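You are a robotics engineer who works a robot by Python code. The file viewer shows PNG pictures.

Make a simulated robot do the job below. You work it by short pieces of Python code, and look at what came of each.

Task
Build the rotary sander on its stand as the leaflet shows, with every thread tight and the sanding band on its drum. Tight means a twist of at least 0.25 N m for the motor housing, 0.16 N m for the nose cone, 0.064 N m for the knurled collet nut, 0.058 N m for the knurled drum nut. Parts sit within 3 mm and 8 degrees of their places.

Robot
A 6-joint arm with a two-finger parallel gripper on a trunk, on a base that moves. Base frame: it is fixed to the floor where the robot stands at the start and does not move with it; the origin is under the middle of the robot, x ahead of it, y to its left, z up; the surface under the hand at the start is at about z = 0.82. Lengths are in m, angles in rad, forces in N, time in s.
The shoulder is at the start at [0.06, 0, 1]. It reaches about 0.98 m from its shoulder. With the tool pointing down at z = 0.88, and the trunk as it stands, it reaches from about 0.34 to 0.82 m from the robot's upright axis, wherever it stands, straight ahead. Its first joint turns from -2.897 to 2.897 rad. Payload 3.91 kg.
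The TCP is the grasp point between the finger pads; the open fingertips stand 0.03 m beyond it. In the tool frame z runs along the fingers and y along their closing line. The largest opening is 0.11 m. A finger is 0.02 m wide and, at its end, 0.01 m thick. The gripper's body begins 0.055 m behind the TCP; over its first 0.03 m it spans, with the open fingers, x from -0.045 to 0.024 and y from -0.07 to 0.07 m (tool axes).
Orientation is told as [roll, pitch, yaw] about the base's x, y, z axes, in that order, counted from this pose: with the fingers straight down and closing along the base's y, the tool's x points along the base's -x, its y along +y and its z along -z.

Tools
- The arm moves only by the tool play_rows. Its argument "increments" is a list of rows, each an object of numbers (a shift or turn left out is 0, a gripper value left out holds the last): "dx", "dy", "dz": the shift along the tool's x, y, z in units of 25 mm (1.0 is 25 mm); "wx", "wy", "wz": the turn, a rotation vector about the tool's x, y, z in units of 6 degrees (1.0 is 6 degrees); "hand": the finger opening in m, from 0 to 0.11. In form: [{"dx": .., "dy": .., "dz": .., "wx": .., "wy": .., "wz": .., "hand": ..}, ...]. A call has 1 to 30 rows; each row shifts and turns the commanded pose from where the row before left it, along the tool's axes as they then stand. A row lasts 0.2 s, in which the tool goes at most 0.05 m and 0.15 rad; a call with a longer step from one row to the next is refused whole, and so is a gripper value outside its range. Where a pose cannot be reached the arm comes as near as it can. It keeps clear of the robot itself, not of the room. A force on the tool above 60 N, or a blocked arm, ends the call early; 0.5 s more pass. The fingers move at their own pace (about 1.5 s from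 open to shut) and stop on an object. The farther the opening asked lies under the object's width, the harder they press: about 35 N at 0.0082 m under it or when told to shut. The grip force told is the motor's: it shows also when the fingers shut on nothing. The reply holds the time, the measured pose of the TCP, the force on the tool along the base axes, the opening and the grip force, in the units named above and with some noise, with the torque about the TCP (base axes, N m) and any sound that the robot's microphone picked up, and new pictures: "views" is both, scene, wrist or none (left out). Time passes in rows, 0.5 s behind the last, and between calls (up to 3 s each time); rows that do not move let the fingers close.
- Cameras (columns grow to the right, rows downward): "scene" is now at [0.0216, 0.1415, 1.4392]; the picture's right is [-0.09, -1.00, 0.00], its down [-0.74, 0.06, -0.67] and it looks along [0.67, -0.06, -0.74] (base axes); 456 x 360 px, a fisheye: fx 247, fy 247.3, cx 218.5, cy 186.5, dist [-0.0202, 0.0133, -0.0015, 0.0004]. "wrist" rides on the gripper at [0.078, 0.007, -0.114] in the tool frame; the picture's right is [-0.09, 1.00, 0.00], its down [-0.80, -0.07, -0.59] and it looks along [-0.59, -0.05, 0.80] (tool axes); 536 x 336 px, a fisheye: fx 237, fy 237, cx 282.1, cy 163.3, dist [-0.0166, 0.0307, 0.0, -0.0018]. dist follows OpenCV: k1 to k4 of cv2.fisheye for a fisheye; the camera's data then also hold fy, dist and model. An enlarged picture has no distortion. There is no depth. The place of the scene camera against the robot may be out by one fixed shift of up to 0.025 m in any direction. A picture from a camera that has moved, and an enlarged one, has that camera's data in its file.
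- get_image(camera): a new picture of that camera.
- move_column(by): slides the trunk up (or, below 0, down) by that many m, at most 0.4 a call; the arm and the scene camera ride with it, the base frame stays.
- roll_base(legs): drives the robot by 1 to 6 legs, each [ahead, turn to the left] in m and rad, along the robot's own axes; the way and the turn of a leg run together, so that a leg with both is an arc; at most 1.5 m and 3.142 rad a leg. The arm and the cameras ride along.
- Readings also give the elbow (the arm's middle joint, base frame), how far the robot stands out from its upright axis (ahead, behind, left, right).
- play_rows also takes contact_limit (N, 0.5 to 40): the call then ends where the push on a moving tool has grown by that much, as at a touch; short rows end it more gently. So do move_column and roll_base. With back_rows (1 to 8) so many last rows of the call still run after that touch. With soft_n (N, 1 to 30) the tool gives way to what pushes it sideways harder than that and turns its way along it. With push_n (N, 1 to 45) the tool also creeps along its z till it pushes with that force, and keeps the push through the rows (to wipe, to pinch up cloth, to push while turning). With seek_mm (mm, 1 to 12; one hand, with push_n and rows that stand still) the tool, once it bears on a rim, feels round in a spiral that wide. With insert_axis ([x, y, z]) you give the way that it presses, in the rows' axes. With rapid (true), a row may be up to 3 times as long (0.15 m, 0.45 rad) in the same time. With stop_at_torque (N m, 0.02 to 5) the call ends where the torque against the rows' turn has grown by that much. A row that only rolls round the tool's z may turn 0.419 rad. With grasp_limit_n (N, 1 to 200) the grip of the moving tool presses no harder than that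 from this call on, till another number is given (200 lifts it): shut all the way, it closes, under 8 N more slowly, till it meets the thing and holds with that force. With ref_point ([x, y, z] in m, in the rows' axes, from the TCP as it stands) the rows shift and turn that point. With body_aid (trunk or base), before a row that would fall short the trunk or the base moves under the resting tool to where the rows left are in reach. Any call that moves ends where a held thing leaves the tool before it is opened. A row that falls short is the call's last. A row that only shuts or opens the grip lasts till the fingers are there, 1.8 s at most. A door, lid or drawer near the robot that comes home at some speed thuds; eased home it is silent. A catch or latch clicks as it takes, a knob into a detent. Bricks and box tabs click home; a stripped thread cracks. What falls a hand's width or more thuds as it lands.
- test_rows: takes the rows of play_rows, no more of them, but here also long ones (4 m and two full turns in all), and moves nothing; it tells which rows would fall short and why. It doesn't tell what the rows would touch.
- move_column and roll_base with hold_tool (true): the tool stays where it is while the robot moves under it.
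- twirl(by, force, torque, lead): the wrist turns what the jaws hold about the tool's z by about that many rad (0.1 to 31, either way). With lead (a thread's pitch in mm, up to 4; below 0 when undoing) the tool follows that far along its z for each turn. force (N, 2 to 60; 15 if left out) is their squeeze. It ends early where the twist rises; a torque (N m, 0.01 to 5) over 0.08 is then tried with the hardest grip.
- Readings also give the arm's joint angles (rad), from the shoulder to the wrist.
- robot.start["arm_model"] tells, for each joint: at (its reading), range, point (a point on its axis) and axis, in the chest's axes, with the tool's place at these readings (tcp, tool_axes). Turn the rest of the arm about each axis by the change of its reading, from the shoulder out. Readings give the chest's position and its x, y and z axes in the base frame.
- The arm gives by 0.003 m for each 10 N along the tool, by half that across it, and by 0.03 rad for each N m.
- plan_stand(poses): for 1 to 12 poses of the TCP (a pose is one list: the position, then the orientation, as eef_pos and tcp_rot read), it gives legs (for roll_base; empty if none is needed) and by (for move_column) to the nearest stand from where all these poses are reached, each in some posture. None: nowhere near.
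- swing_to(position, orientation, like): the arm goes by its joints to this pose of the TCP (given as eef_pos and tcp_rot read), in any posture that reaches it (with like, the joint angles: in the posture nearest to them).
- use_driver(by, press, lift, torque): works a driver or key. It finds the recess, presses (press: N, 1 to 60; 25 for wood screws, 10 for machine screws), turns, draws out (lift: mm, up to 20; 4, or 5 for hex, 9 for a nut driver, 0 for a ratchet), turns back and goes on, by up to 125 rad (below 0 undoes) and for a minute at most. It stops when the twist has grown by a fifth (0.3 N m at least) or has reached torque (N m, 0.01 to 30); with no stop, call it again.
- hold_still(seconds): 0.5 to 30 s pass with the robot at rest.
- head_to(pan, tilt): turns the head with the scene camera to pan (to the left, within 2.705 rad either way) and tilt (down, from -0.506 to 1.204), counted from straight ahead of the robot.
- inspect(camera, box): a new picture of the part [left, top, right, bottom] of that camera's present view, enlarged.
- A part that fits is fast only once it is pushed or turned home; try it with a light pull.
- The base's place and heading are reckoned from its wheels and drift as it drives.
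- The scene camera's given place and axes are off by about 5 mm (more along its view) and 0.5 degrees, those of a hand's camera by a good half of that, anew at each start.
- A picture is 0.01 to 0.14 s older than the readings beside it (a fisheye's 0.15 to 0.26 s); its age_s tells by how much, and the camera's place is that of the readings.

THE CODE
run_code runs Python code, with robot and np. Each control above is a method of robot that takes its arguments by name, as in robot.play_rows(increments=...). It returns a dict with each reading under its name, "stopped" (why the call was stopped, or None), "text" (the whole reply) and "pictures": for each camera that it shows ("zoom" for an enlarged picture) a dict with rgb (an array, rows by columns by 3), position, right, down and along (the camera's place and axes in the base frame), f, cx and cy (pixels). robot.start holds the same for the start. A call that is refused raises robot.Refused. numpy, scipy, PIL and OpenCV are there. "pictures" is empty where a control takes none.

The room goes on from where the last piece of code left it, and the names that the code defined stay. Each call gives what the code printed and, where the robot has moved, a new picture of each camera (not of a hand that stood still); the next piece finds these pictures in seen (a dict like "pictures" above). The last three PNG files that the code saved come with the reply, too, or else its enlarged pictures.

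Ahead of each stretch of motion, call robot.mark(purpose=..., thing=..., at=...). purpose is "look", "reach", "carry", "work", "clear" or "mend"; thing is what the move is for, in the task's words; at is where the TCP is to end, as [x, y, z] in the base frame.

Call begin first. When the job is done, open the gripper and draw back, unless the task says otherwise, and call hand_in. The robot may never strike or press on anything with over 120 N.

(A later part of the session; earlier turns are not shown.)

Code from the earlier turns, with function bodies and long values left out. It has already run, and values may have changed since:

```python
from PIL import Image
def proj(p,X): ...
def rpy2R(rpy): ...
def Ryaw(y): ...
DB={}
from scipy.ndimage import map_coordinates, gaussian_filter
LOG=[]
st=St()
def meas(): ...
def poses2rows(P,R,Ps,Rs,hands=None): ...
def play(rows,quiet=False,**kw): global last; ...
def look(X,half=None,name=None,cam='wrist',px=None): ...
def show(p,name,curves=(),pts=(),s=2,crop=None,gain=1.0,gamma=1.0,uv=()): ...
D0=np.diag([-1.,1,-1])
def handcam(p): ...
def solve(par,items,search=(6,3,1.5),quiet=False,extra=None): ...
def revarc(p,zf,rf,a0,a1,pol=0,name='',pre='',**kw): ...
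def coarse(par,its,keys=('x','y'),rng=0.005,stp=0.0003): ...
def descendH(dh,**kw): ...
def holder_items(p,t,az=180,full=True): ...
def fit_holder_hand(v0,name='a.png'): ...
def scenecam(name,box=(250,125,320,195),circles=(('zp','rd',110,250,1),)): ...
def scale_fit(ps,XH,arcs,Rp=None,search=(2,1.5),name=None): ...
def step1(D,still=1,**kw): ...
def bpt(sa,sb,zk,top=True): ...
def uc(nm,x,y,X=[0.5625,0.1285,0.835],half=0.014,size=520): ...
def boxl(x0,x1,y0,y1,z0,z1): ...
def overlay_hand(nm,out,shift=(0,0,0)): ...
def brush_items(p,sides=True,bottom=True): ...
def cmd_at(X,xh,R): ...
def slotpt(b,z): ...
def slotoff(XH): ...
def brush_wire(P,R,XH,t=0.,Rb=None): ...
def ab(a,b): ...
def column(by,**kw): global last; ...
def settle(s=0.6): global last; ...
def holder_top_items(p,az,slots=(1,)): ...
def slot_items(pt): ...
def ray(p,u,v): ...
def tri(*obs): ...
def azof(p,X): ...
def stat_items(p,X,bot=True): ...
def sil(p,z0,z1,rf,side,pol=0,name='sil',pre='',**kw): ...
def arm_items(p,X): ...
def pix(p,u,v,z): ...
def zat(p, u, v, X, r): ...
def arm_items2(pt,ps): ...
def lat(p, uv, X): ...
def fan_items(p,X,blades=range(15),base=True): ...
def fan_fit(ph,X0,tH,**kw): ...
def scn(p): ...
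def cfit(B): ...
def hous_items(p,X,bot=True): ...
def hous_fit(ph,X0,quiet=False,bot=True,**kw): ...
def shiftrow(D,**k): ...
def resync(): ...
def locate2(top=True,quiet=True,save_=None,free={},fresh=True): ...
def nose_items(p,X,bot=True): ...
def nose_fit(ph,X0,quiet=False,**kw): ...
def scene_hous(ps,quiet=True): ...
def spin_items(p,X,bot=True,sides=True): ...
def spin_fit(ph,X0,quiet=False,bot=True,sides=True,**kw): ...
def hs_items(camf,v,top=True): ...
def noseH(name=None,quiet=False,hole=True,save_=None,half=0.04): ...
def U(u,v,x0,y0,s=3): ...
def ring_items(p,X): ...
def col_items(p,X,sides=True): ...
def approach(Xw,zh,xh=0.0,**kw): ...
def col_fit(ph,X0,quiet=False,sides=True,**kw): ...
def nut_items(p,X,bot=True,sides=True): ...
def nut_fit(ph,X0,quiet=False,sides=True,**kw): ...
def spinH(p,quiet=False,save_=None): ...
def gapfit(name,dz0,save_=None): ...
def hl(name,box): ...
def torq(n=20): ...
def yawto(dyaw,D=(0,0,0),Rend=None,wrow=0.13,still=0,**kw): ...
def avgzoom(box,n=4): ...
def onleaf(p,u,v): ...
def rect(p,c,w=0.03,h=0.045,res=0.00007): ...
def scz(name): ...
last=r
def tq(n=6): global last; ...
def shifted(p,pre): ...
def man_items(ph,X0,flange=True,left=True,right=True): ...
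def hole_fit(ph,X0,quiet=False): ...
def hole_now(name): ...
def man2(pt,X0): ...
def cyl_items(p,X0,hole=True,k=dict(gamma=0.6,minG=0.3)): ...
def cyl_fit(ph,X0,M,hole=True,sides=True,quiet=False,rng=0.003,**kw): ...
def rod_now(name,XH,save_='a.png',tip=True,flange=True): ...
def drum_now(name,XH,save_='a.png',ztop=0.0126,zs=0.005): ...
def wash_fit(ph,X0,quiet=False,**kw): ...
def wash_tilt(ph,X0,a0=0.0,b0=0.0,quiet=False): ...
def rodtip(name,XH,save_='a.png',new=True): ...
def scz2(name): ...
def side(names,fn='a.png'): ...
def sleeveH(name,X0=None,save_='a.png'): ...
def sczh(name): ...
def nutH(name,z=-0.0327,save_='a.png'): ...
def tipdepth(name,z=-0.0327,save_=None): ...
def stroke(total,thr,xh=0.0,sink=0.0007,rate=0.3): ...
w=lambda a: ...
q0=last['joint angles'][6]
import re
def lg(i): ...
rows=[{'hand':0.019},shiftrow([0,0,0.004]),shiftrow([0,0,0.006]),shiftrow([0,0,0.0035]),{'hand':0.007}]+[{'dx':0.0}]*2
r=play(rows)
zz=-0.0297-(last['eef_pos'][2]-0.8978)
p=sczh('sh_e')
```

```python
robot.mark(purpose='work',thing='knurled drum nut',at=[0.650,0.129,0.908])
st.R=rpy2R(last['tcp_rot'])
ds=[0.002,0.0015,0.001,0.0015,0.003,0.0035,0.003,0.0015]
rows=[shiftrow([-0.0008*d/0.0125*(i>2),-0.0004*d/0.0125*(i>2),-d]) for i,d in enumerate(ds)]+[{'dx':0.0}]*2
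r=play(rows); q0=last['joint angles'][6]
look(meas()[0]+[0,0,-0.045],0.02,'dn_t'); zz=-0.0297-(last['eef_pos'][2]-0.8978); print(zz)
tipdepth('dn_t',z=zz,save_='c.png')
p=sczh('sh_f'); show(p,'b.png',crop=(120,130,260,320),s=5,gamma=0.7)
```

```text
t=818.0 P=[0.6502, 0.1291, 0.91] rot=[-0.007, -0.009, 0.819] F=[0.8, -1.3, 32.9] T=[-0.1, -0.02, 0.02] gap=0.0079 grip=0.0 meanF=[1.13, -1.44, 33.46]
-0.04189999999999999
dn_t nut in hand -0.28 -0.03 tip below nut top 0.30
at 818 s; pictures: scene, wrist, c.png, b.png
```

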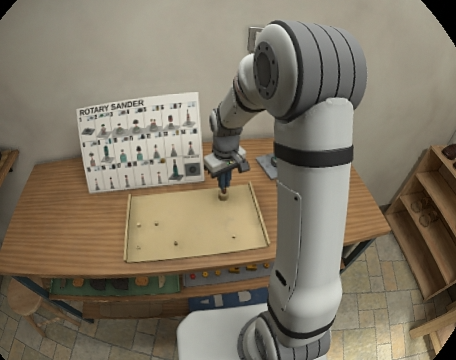

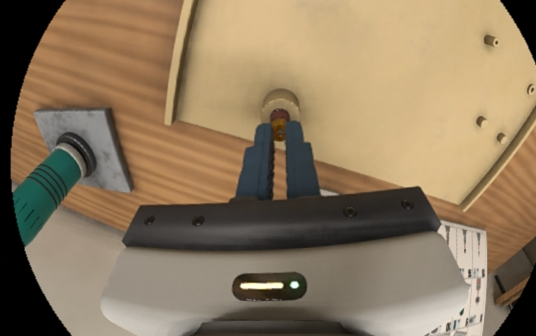

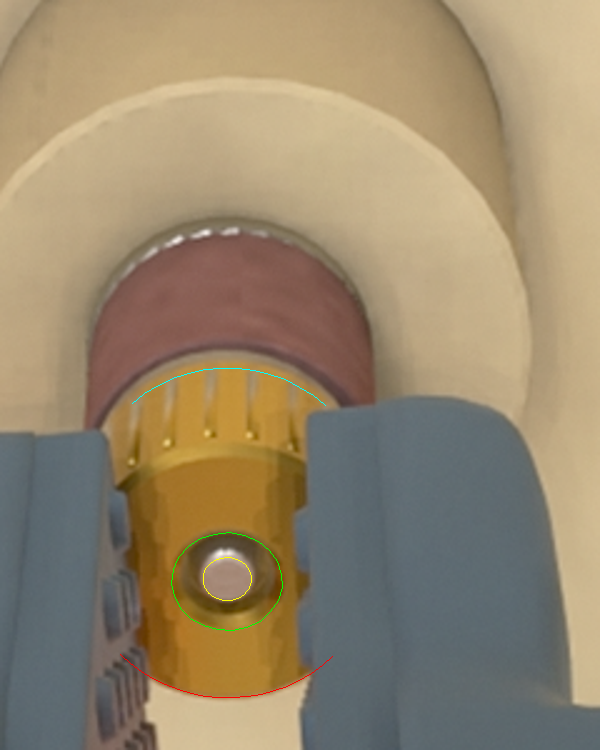

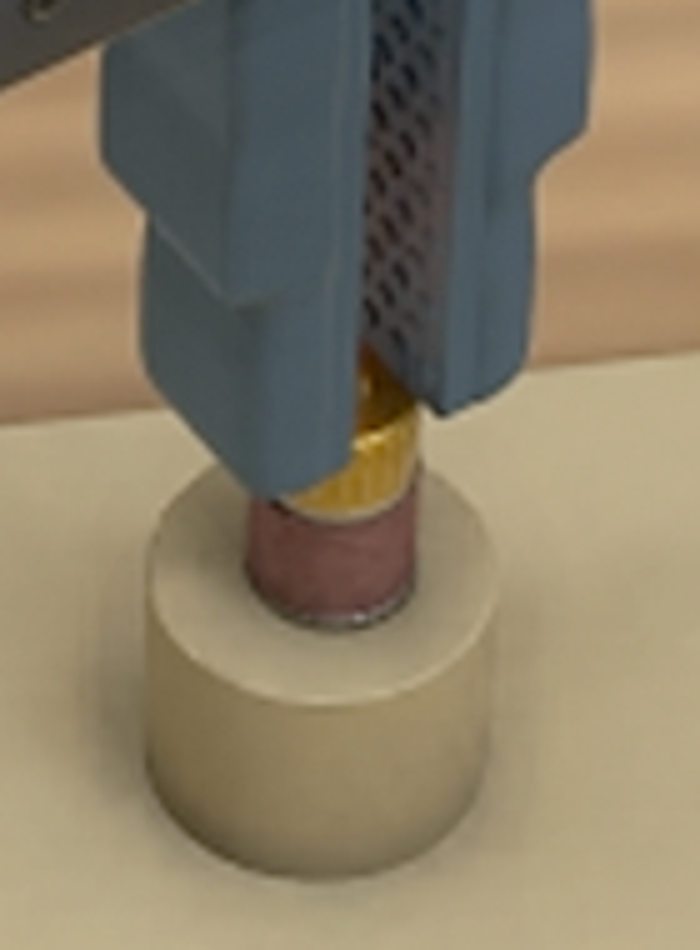

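```python
rows=[{'wz':w(a)} for a in [0.02,0.04]+[0.06]*12+[0.03]]+[{'dx':0.0}]*2
r=play(rows,stop_at_torque=0.09,ref_point=[0.0003,0,0.03]); print(r['stopped'],last['joint angles'][6]-q0)
look(meas()[0]+[0,0,-0.045],0.02,'dn_u'); zz=-0.0297-(last['eef_pos'][2]-0.8978); print(zz)
tipdepth('dn_u',z=zz,save_='c.png')
p=sczh('sh_g'); show(p,'b.png',crop=(120,130,260,320),s=5,gamma=0.7)
```

```text
t=824.3 P=[0.6502, 0.1298, 0.9095] rot=[0.003, -0.012, 0.011] F=[2.1, -0.7, 31.8] T=[-0.08, -0.01, 0.01] gap=0.0079 grip=0.0 meanF=[1.23, -0.71, 32.29]
None 0.802
-0.04139999999999994
dn_u nut in hand -0.66 -0.04 tip below nut top 0.25
at 824 s; pictures: scene, wrist, c.png, b.png
```

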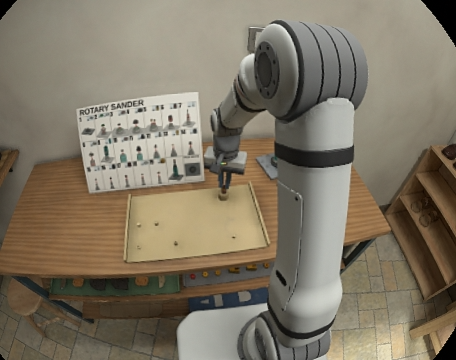

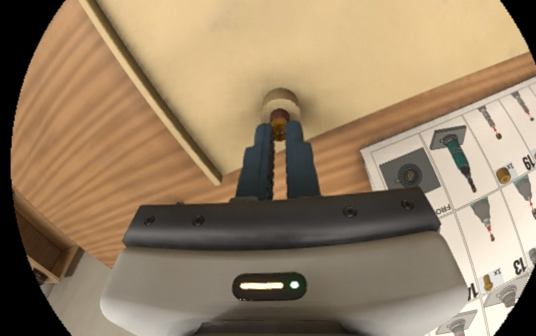

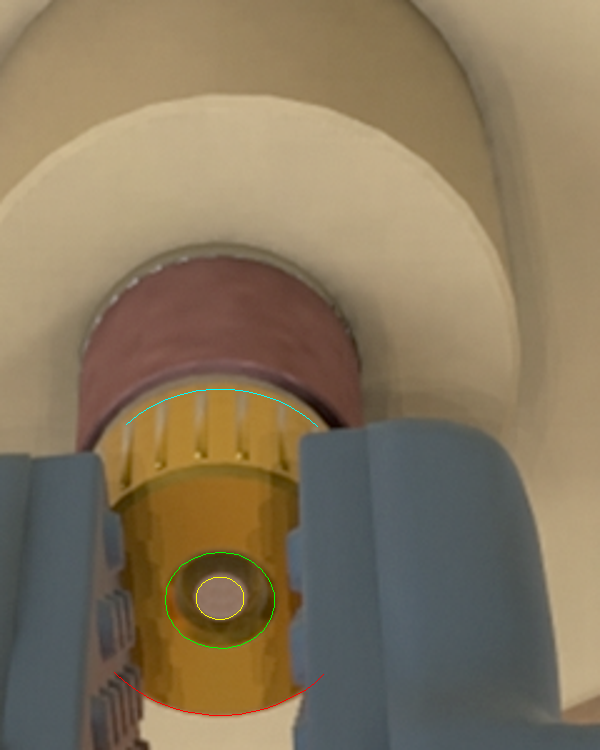

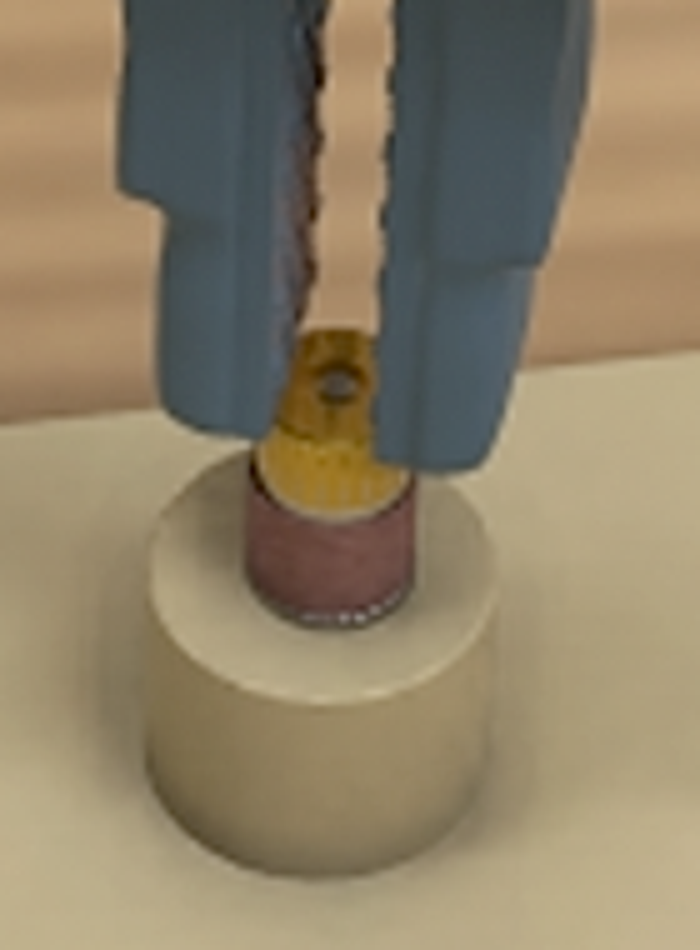

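```python
from scipy.ndimage import map_coordinates
def nutfit(name,z):
    ph=handcam(DB[name]); X0=np.array([0,0,z]); a=azof(ph,X0); k=dict(gamma=0.7,minG=0.3)
    its=[revarc(ph,0.0096,0.00695,a+150,a+210,0,'far',n=18,**k),revarc(ph,0.0101,0.00274,0,360,0,'hole',n=24,**k)]
    v=solve(coarse(dict(x=(0,0.003),y=(0,0.003),z=z),its,rng=0.003,stp=0.0002),its,(3,2,1.2),quiet=True); return ph,v
def unroll(name,z,r=0.0076,zs=np.arange(-0.0005,-0.014,-0.0001),an=np.arange(105,255,0.6)):
    ph,v=nutfit(name,z); A,Z=np.meshgrid(np.radians(an),zs)
    X=np.stack([v.x+r*np.cos(A),v.y+r*np.sin(A),z+Z],-1).reshape(-1,3); q=proj(ph,X)
    g=ph['rgb'].astype(float); return np.stack([map_coordinates(g[...,c],[q[:,1],q[:,0]],order=1).reshape(A.shape) for c in range(3)],-1)
def enh(U):
    g=U.mean(2); g=g/gaussian_filter(g,(6,14)); g=gaussian_filter(g,1.5); return np.clip((g-1)*1800+128,0,255).astype(np.uint8)
L=[('dn_a',-0.0327),('dn_b',-0.0327),('dn_f',-0.0309),('dn_j',-0.0297),('dn_l',-0.0297),('dn_n',-0.0321),('dn_q',-0.0299),('dn_t',-0.0419),('dn_u',-0.0414)]
Us=[unroll(*x) for x in L]
im=np.vstack([np.hstack([U.clip(0,255).astype(np.uint8),np.repeat(enh(U)[...,None],3,2)]) for U in Us])
Image.fromarray(im).resize((im.shape[1]*3//2,im.shape[0]*3//2),Image.BICUBIC).save('a.png')
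```

```text
at 824 s; pictures: a.png
```

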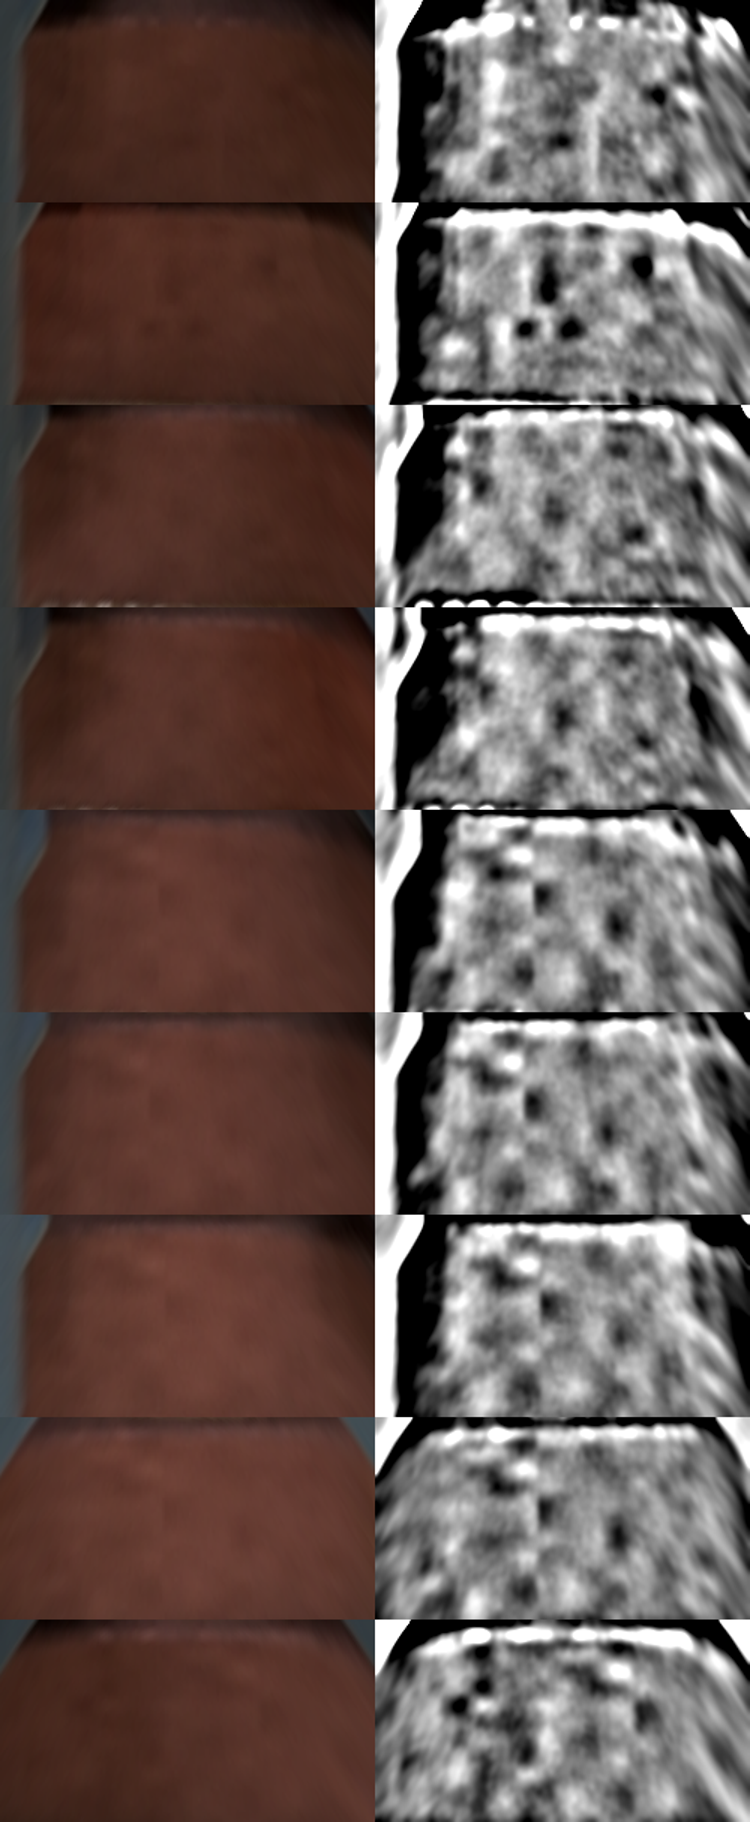

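```python
q0=last['joint angles'][6]; print(q0)
rows=[{'wz':w(a),'dz':a*0.0002/0.025} for a in [0.04,0.08]+[0.11]*19+[0.05]]+[{'dx':0.0}]*2
r=play(rows,stop_at_torque=0.09,ref_point=[0.0005,0,0.03]); print(r['stopped'],last['joint angles'][6]-q0)
look(meas()[0]+[0,0,-0.045],0.02,'dn_v'); zz=-0.0297-(last['eef_pos'][2]-0.8978); print(zz)
tipdepth('dn_v',z=zz,save_='c.png')
p=sczh('sh_h'); show(p,'b.png',crop=(120,130,260,320),s=5,gamma=0.7)
def strip(L,name='a.png'):
    Us=[unroll(*x) for x in L]; im=np.vstack([np.hstack([U.clip(0,255).astype(np.uint8),np.repeat(enh(U)[...,None],3,2)]) for U in Us])
    Image.fromarray(im).resize((im.shape[1]*3//2,im.shape[0]*3//2),Image.BICUBIC).save(name)
strip([('dn_t',-0.0419),('dn_u',-0.0414),('dn_v',zz)])
```

```text
0.456
t=825.5 P=[0.6506, 0.1294, 0.9101] rot=[0.003, -0.013, -0.107] F=[0.4, -1.3, 3.6] T=[0.01, 0.02, 0.0] gap=0.0079 grip=0.6 STOP:stopped in row 3: the torque grew by the amount asked; the commanded pose is now the measured one
stopped in row 3: the torque grew by the amount asked; the commanded pose is now the measured one 0.11999999999999994
-0.04199999999999998
dn_v nut in hand -2.17 -1.04 tip below nut top 0.35
at 826 s; pictures: scene, wrist, c.png, b.png, a.png
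```

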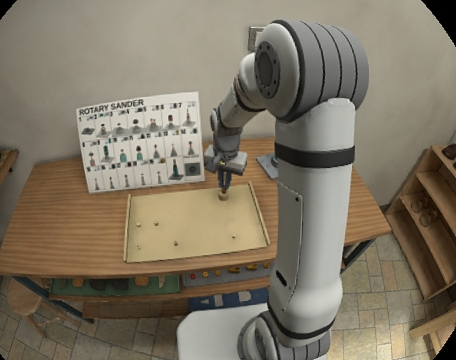

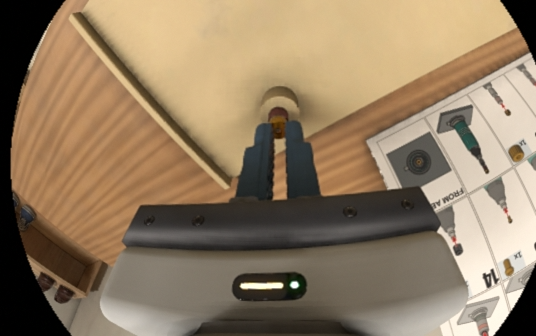

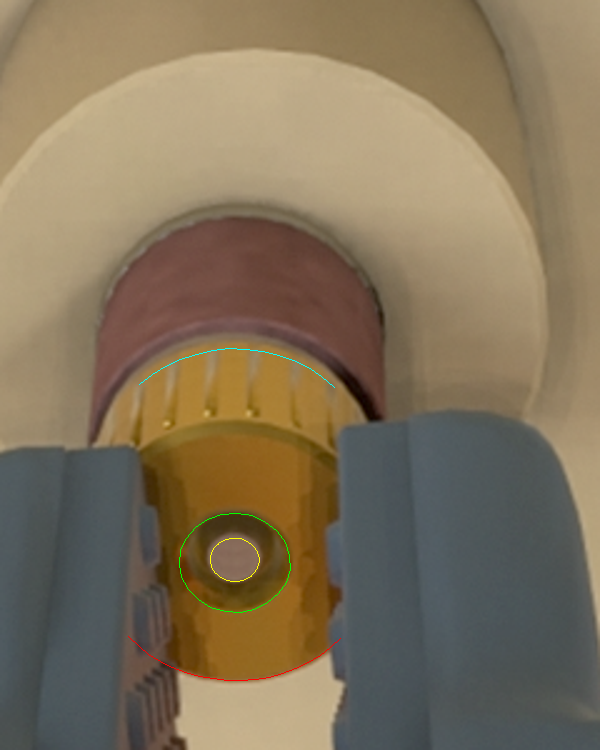

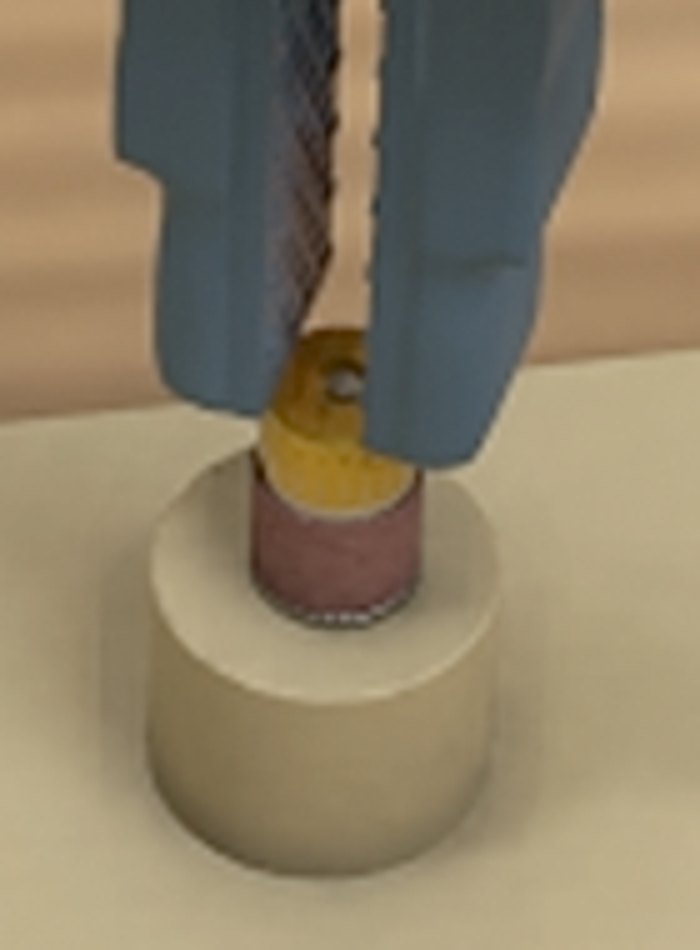

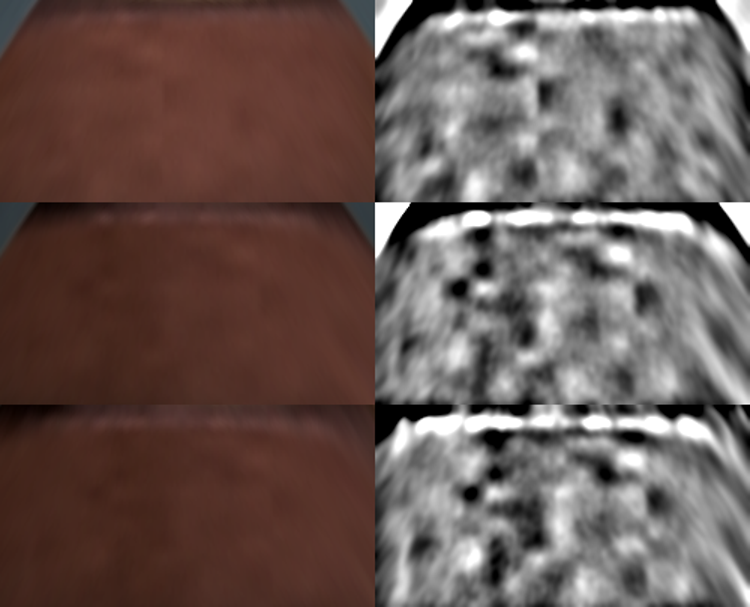

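```python
Pm,Rm=meas(); y0=last['tcp_rot'][2]; R1=Ryaw(y0)
tp=np.array([0,0,-0.031]); Xn=Pm+(Rm@D0)@np.array([-0.0019,-0.001,-0.031]); P1=Xn-(R1@D0)@tp
print(np.round((P1-Pm)*1000,2))
zs=[0.0,-0.002,-0.005,-0.008,-0.011,-0.0128]
Ps=[Pm+[0,0,0.0025],P1+[0,0,0.0025]]+[P1+[0.04*z,0.02*z,z] for z in zs]
rows=poses2rows(Pm,Rm,np.array(Ps),[Rm]+[R1]*7,[None]*8)+[{'dx':0.0}]*2
r=play(rows); st.P=Ps[-1]; st.R=R1; q0=last['joint angles'][6]
look(meas()[0]+[0,0,-0.045],0.02,'dn_w'); zw=-0.0297-(last['eef_pos'][2]-0.8978); tipdepth('dn_w',z=zw,save_='b.png')
ph,v=nutfit('dn_w',zw)
if 26<last['wrist_force'][2]<40 and np.hypot(v.x,v.y)<0.002:
    rows=[{'wz':w(a),'dz':a*0.0002/0.025} for a in [0.02,0.04]+[0.06]*8+[0.04,0.02]]+[{'dx':0.0}]*2
    r=play(rows,stop_at_torque=0.15,ref_point=[-v.x,v.y,0.03]); print(r['stopped'],last['joint angles'][6]-q0)
    look(meas()[0]+[0,0,-0.045],0.02,'dn_x'); zz=-0.0297-(last['eef_pos'][2]-0.8978); tipdepth('dn_x',z=zz,save_='c.png')
    strip([('dn_v',-0.042),('dn_w',zw),('dn_x',zz)])
```

```text
[-1.59 -0.74 -0.02]
t=827.6 P=[0.6501, 0.1286, 0.9094] rot=[-0.001, -0.009, -0.104] F=[0.4, -2.6, 31.4] T=[-0.14, 0.04, 0.0] gap=0.0084 grip=1.7 meanF=[0.03, -3.18, 30.79]
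dn_w nut in hand -0.57 0.57 tip below nut top 0.25
t=832.1 P=[0.6507, 0.1284, 0.9089] rot=[0.001, -0.005, -0.707] F=[2.1, -3.3, 31.9] T=[-0.11, -0.03, 0.01] gap=0.0078 grip=0.0 meanF=[2.3, -3.06, 31.86]
None 0.602
dn_x nut in hand -1.44 0.50 tip below nut top 0.20
at 832 s; pictures: scene, wrist, b.png, c.png, a.png
```

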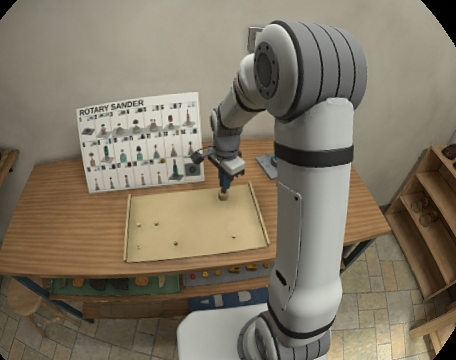

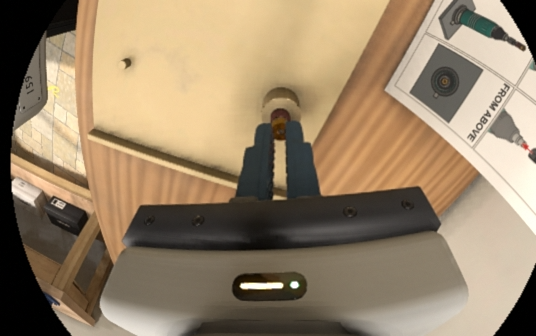

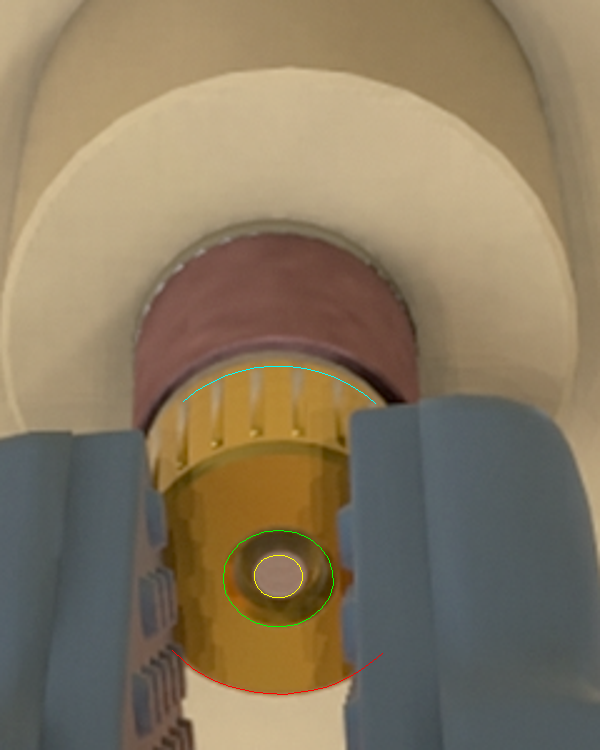

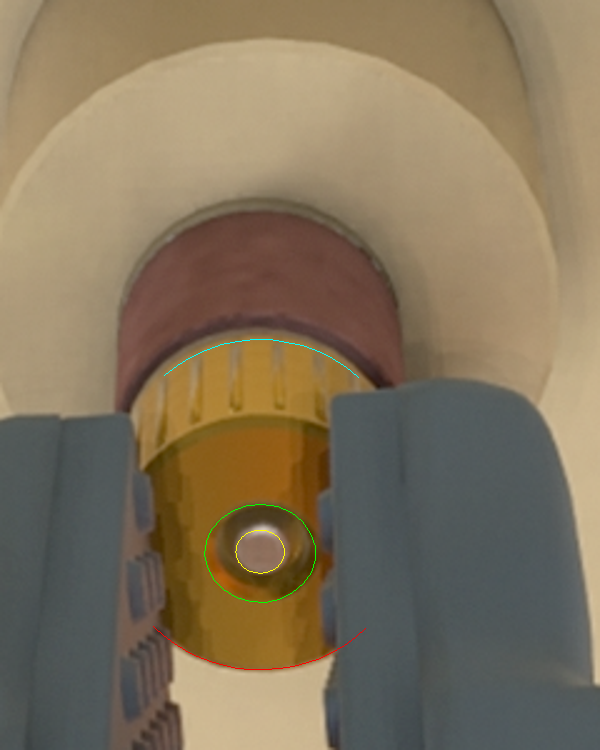

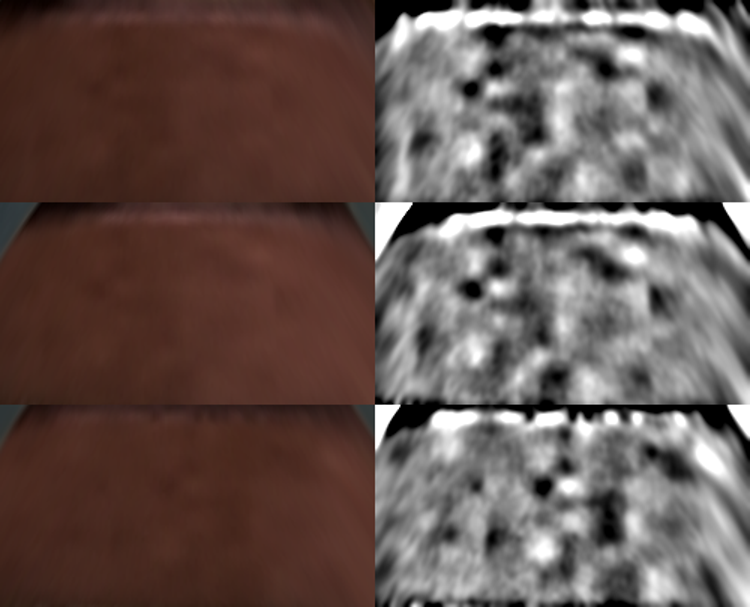

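```python
st.R=rpy2R(last['tcp_rot']); q0=last['joint angles'][6]
ph,v=nutfit('dn_x',zz)
rows=[shiftrow([0.0003,-0.0003,0.004]),shiftrow([0.0003,-0.0003,0.0038])]+[{'wz':w(a)} for a in [0.02,0.04]+[0.065]*5+[0.04,0.02]]+[{'dx':0.0}]*2
r=play(rows,ref_point=[-v.x,v.y,0.03]); print(r['stopped'],last['joint angles'][6]-q0)
look(meas()[0]+[0,0,-0.045],0.02,'dn_y'); zy=-0.0297-(last['eef_pos'][2]-0.8978); tipdepth('dn_y',z=zy,save_='c.png')
def knurl(name,z):
    U=unroll(name,z,r=0.00695,zs=np.arange(0.0085,0.002,-0.0001)); return U
L=[('dn_t',-0.0419),('dn_u',-0.0414),('dn_v',-0.042),('dn_w',zw),('dn_x',zz),('dn_y',zy)]
im=np.vstack([np.hstack([np.vstack([knurl(*x),np.zeros((70,250,3))]).clip(0,255).astype(np.uint8)[:135],np.repeat(enh(unroll(*x))[...,None],3,2)[:135]]) for x in L])
Image.fromarray(im).resize((im.shape[1]*3//2,im.shape[0]*3//2),Image.BICUBIC).save('a.png')
```

```text
t=834.8 P=[0.6498, 0.1281, 0.9089] rot=[0.003, 0.003, -1.148] F=[0.0, 0.4, 13.6] T=[0.0, -0.03, 0.0] gap=0.0065 grip=0.1 meanF=[-0.18, -0.25, 13.76]
None 0.43100000000000005
dn_y nut in hand -1.52 0.98 tip below nut top 0.10
at 835 s; pictures: scene, wrist, c.png, a.png
```

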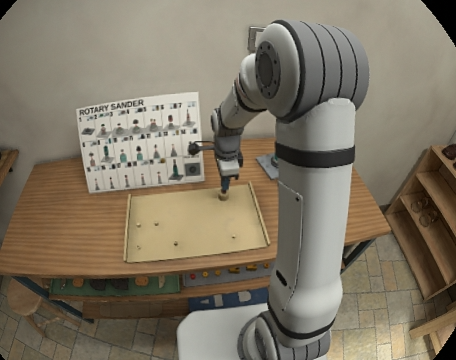

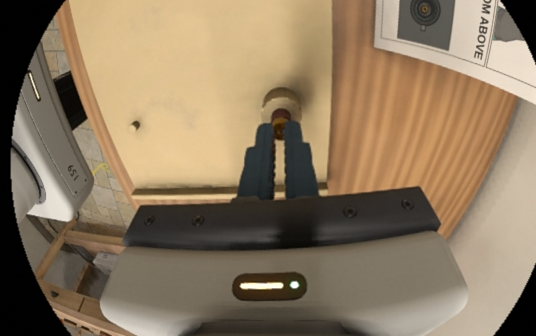

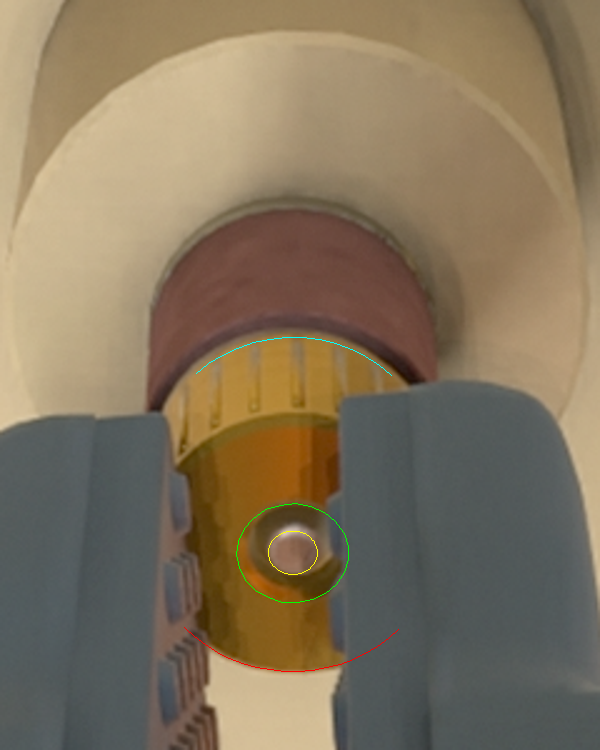

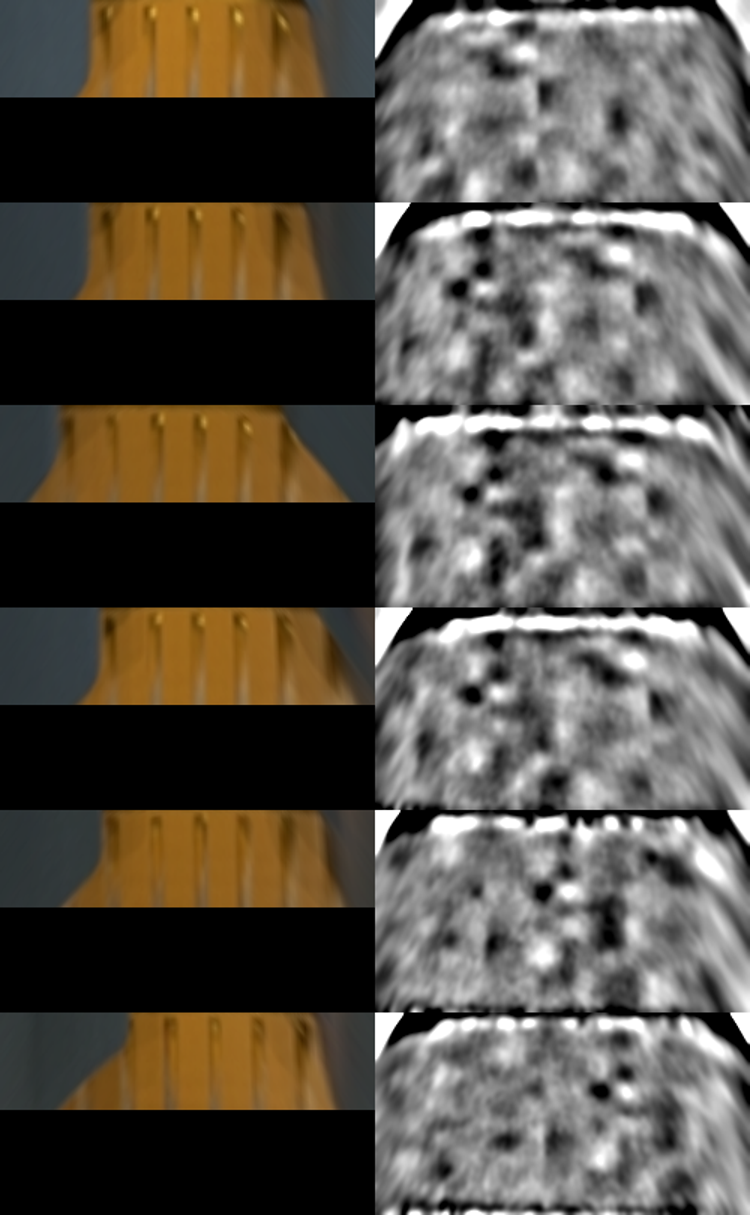

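```python
robot.mark(purpose='reach',thing='knurled drum nut',at=[0.650,0.129,0.9015])
Pm,Rm=meas(); st.R=Rm; d=(Rm@D0)@np.array([-0.0015,0.001,0]); d[2]=0; print(d)
rows=[shiftrow([0,0,0.004]),shiftrow([0,0,0.0045]),{'hand':0.022}]
r=play(rows)
dz=0.9017-last['eef_pos'][2]
rows=[shiftrow(d*0.7+[0,0,dz*0.2]),shiftrow(d*0.3+[0,0,dz*0.4]),shiftrow([0,0,dz*0.3]),shiftrow([0,0,dz*0.1])]+[{'dx':0.0}]*2
r=play(rows)
look(meas()[0]+[0,0,-0.04],0.02,'dn_z'); zy=-0.0297-(last['eef_pos'][2]-0.8978); tipdepth('dn_z',z=zy,save_='c.png'); print(sleeveH('dn_z2'))
```

```text
[0.0003 0.0018 0.    ]
t=835.9 P=[0.6483, 0.1268, 0.9115] rot=[-0.006, 0.005, -1.147] F=[-0.4, -0.1, -0.1] T=[-0.01, 0.01, 0.01] gap=0.0216 grip=0.1
t=837.2 P=[0.6487, 0.1288, 0.9015] rot=[-0.006, 0.005, -1.147] F=[-1.0, -0.5, 0.3] T=[0.0, 0.02, -0.01] gap=0.0216 grip=0.0 meanF=[-0.33, -0.19, 0.22]
dn_z nut in hand 0.00 -0.00 tip below nut top 0.00
x=-1.39(0.02)  y=0.71(0.04)
   bot 22/24 m0.08 s0.42; top 24/24 m-0.08 s0.36
[-0.0014  0.0007 -0.047 ]
at 837 s; pictures: scene, wrist, c.png, a.png
```

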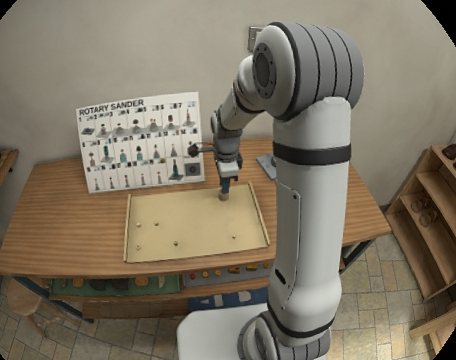

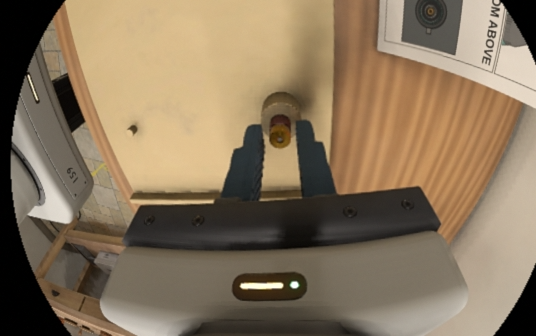

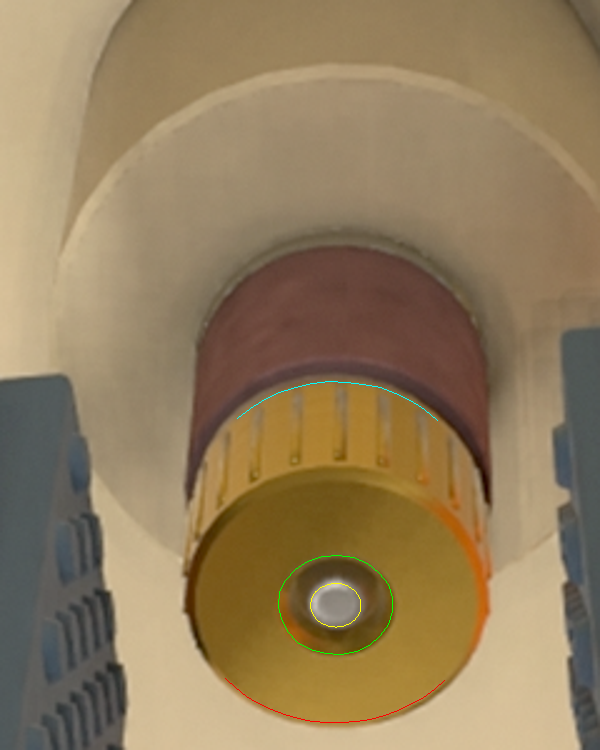

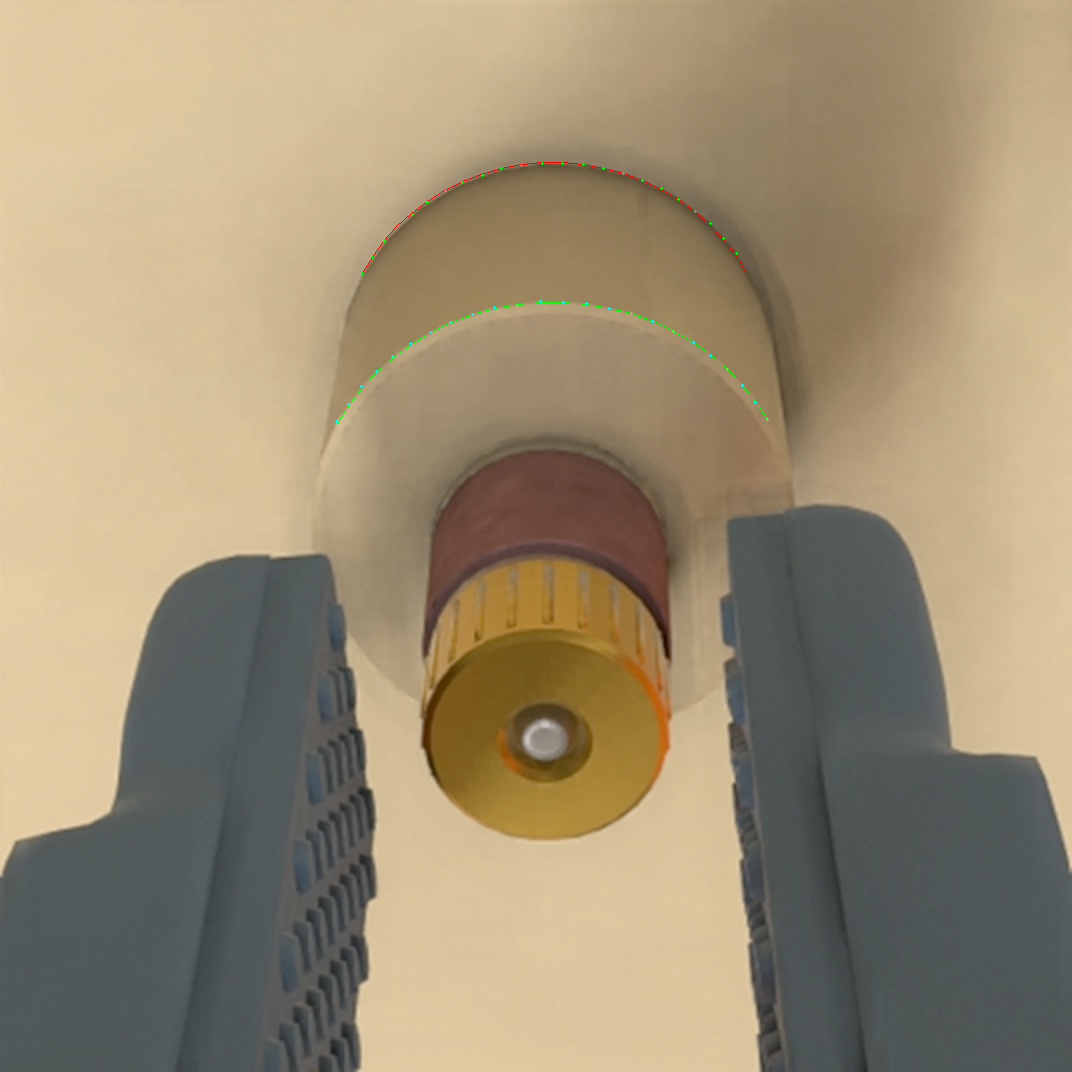

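```python
robot.mark(purpose='work',thing='knurled drum nut',at=[0.649,0.129,0.901])
st.R=rpy2R(last['tcp_rot'])
rows=[{'hand':0.0}]+[shiftrow([-0.0002,0,-d]) for d in (0.003,0.003,0.002,0.0006)]+[{'dx':0.0}]*2
r=play(rows); q0=last['joint angles'][6]
look(meas()[0]+[0,0,-0.04],0.02,'dn_A'); tipdepth('dn_A',z=zy,save_='b.png')
if 13<last['wrist_force'][2]<22:
    rows=[{'wz':w(a)} for a in [0.02,0.04]+[0.06]*6+[0.04]]+[{'dx':0.0}]*2
    r=play(rows,stop_at_torque=0.07,ref_point=[0,0,0.03]); print(r['stopped'],last['joint angles'][6]-q0)
    look(meas()[0]+[0,0,-0.04],0.02,'dn_B'); tipdepth('dn_B',z=zy,save_='c.png')
    L=[('dn_y',-0.0408),('dn_z',zy),('dn_A',zy),('dn_B',zy)]
    def strip2(L):
        im=np.vstack([np.hstack([np.vstack([knurl(*x),np.zeros((70,250,3))]).clip(0,255).astype(np.uint8)[:135],np.repeat(enh(unroll(*x))[...,None],3,2)[:135]]) for x in L])
        Image.fromarray(im).resize((im.shape[1]*3//2,im.shape[0]*3//2),Image.BICUBIC).save('a.png')
    strip2(L)
```

```text
t=839.2 P=[0.6483, 0.1291, 0.9011] rot=[0.002, 0.001, -1.147] F=[3.4, -2.9, 18.2] T=[-0.07, -0.07, -0.01] gap=0.0127 grip=35.0 meanF=[3.49, -2.4, 18.9]
dn_A nut in hand 0.48 -0.10 tip below nut top 0.45
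t=841.5 P=[0.6496, 0.1301, 0.8997] rot=[0.006, 0.0, -1.333] F=[-0.7, 0.1, 2.2] T=[0.02, -0.06, -0.02] gap=0.0127 grip=34.8 STOP:stopped in row 6: the torque grew by the amount asked; the commanded pose is now the measured one
stopped in row 6: the torque grew by the amount asked; the commanded pose is now the measured one 0.18899999999999983
dn_B nut in hand 0.52 -0.06 tip below nut top 0.25
at 842 s; pictures: scene, wrist, b.png, c.png, a.png
```

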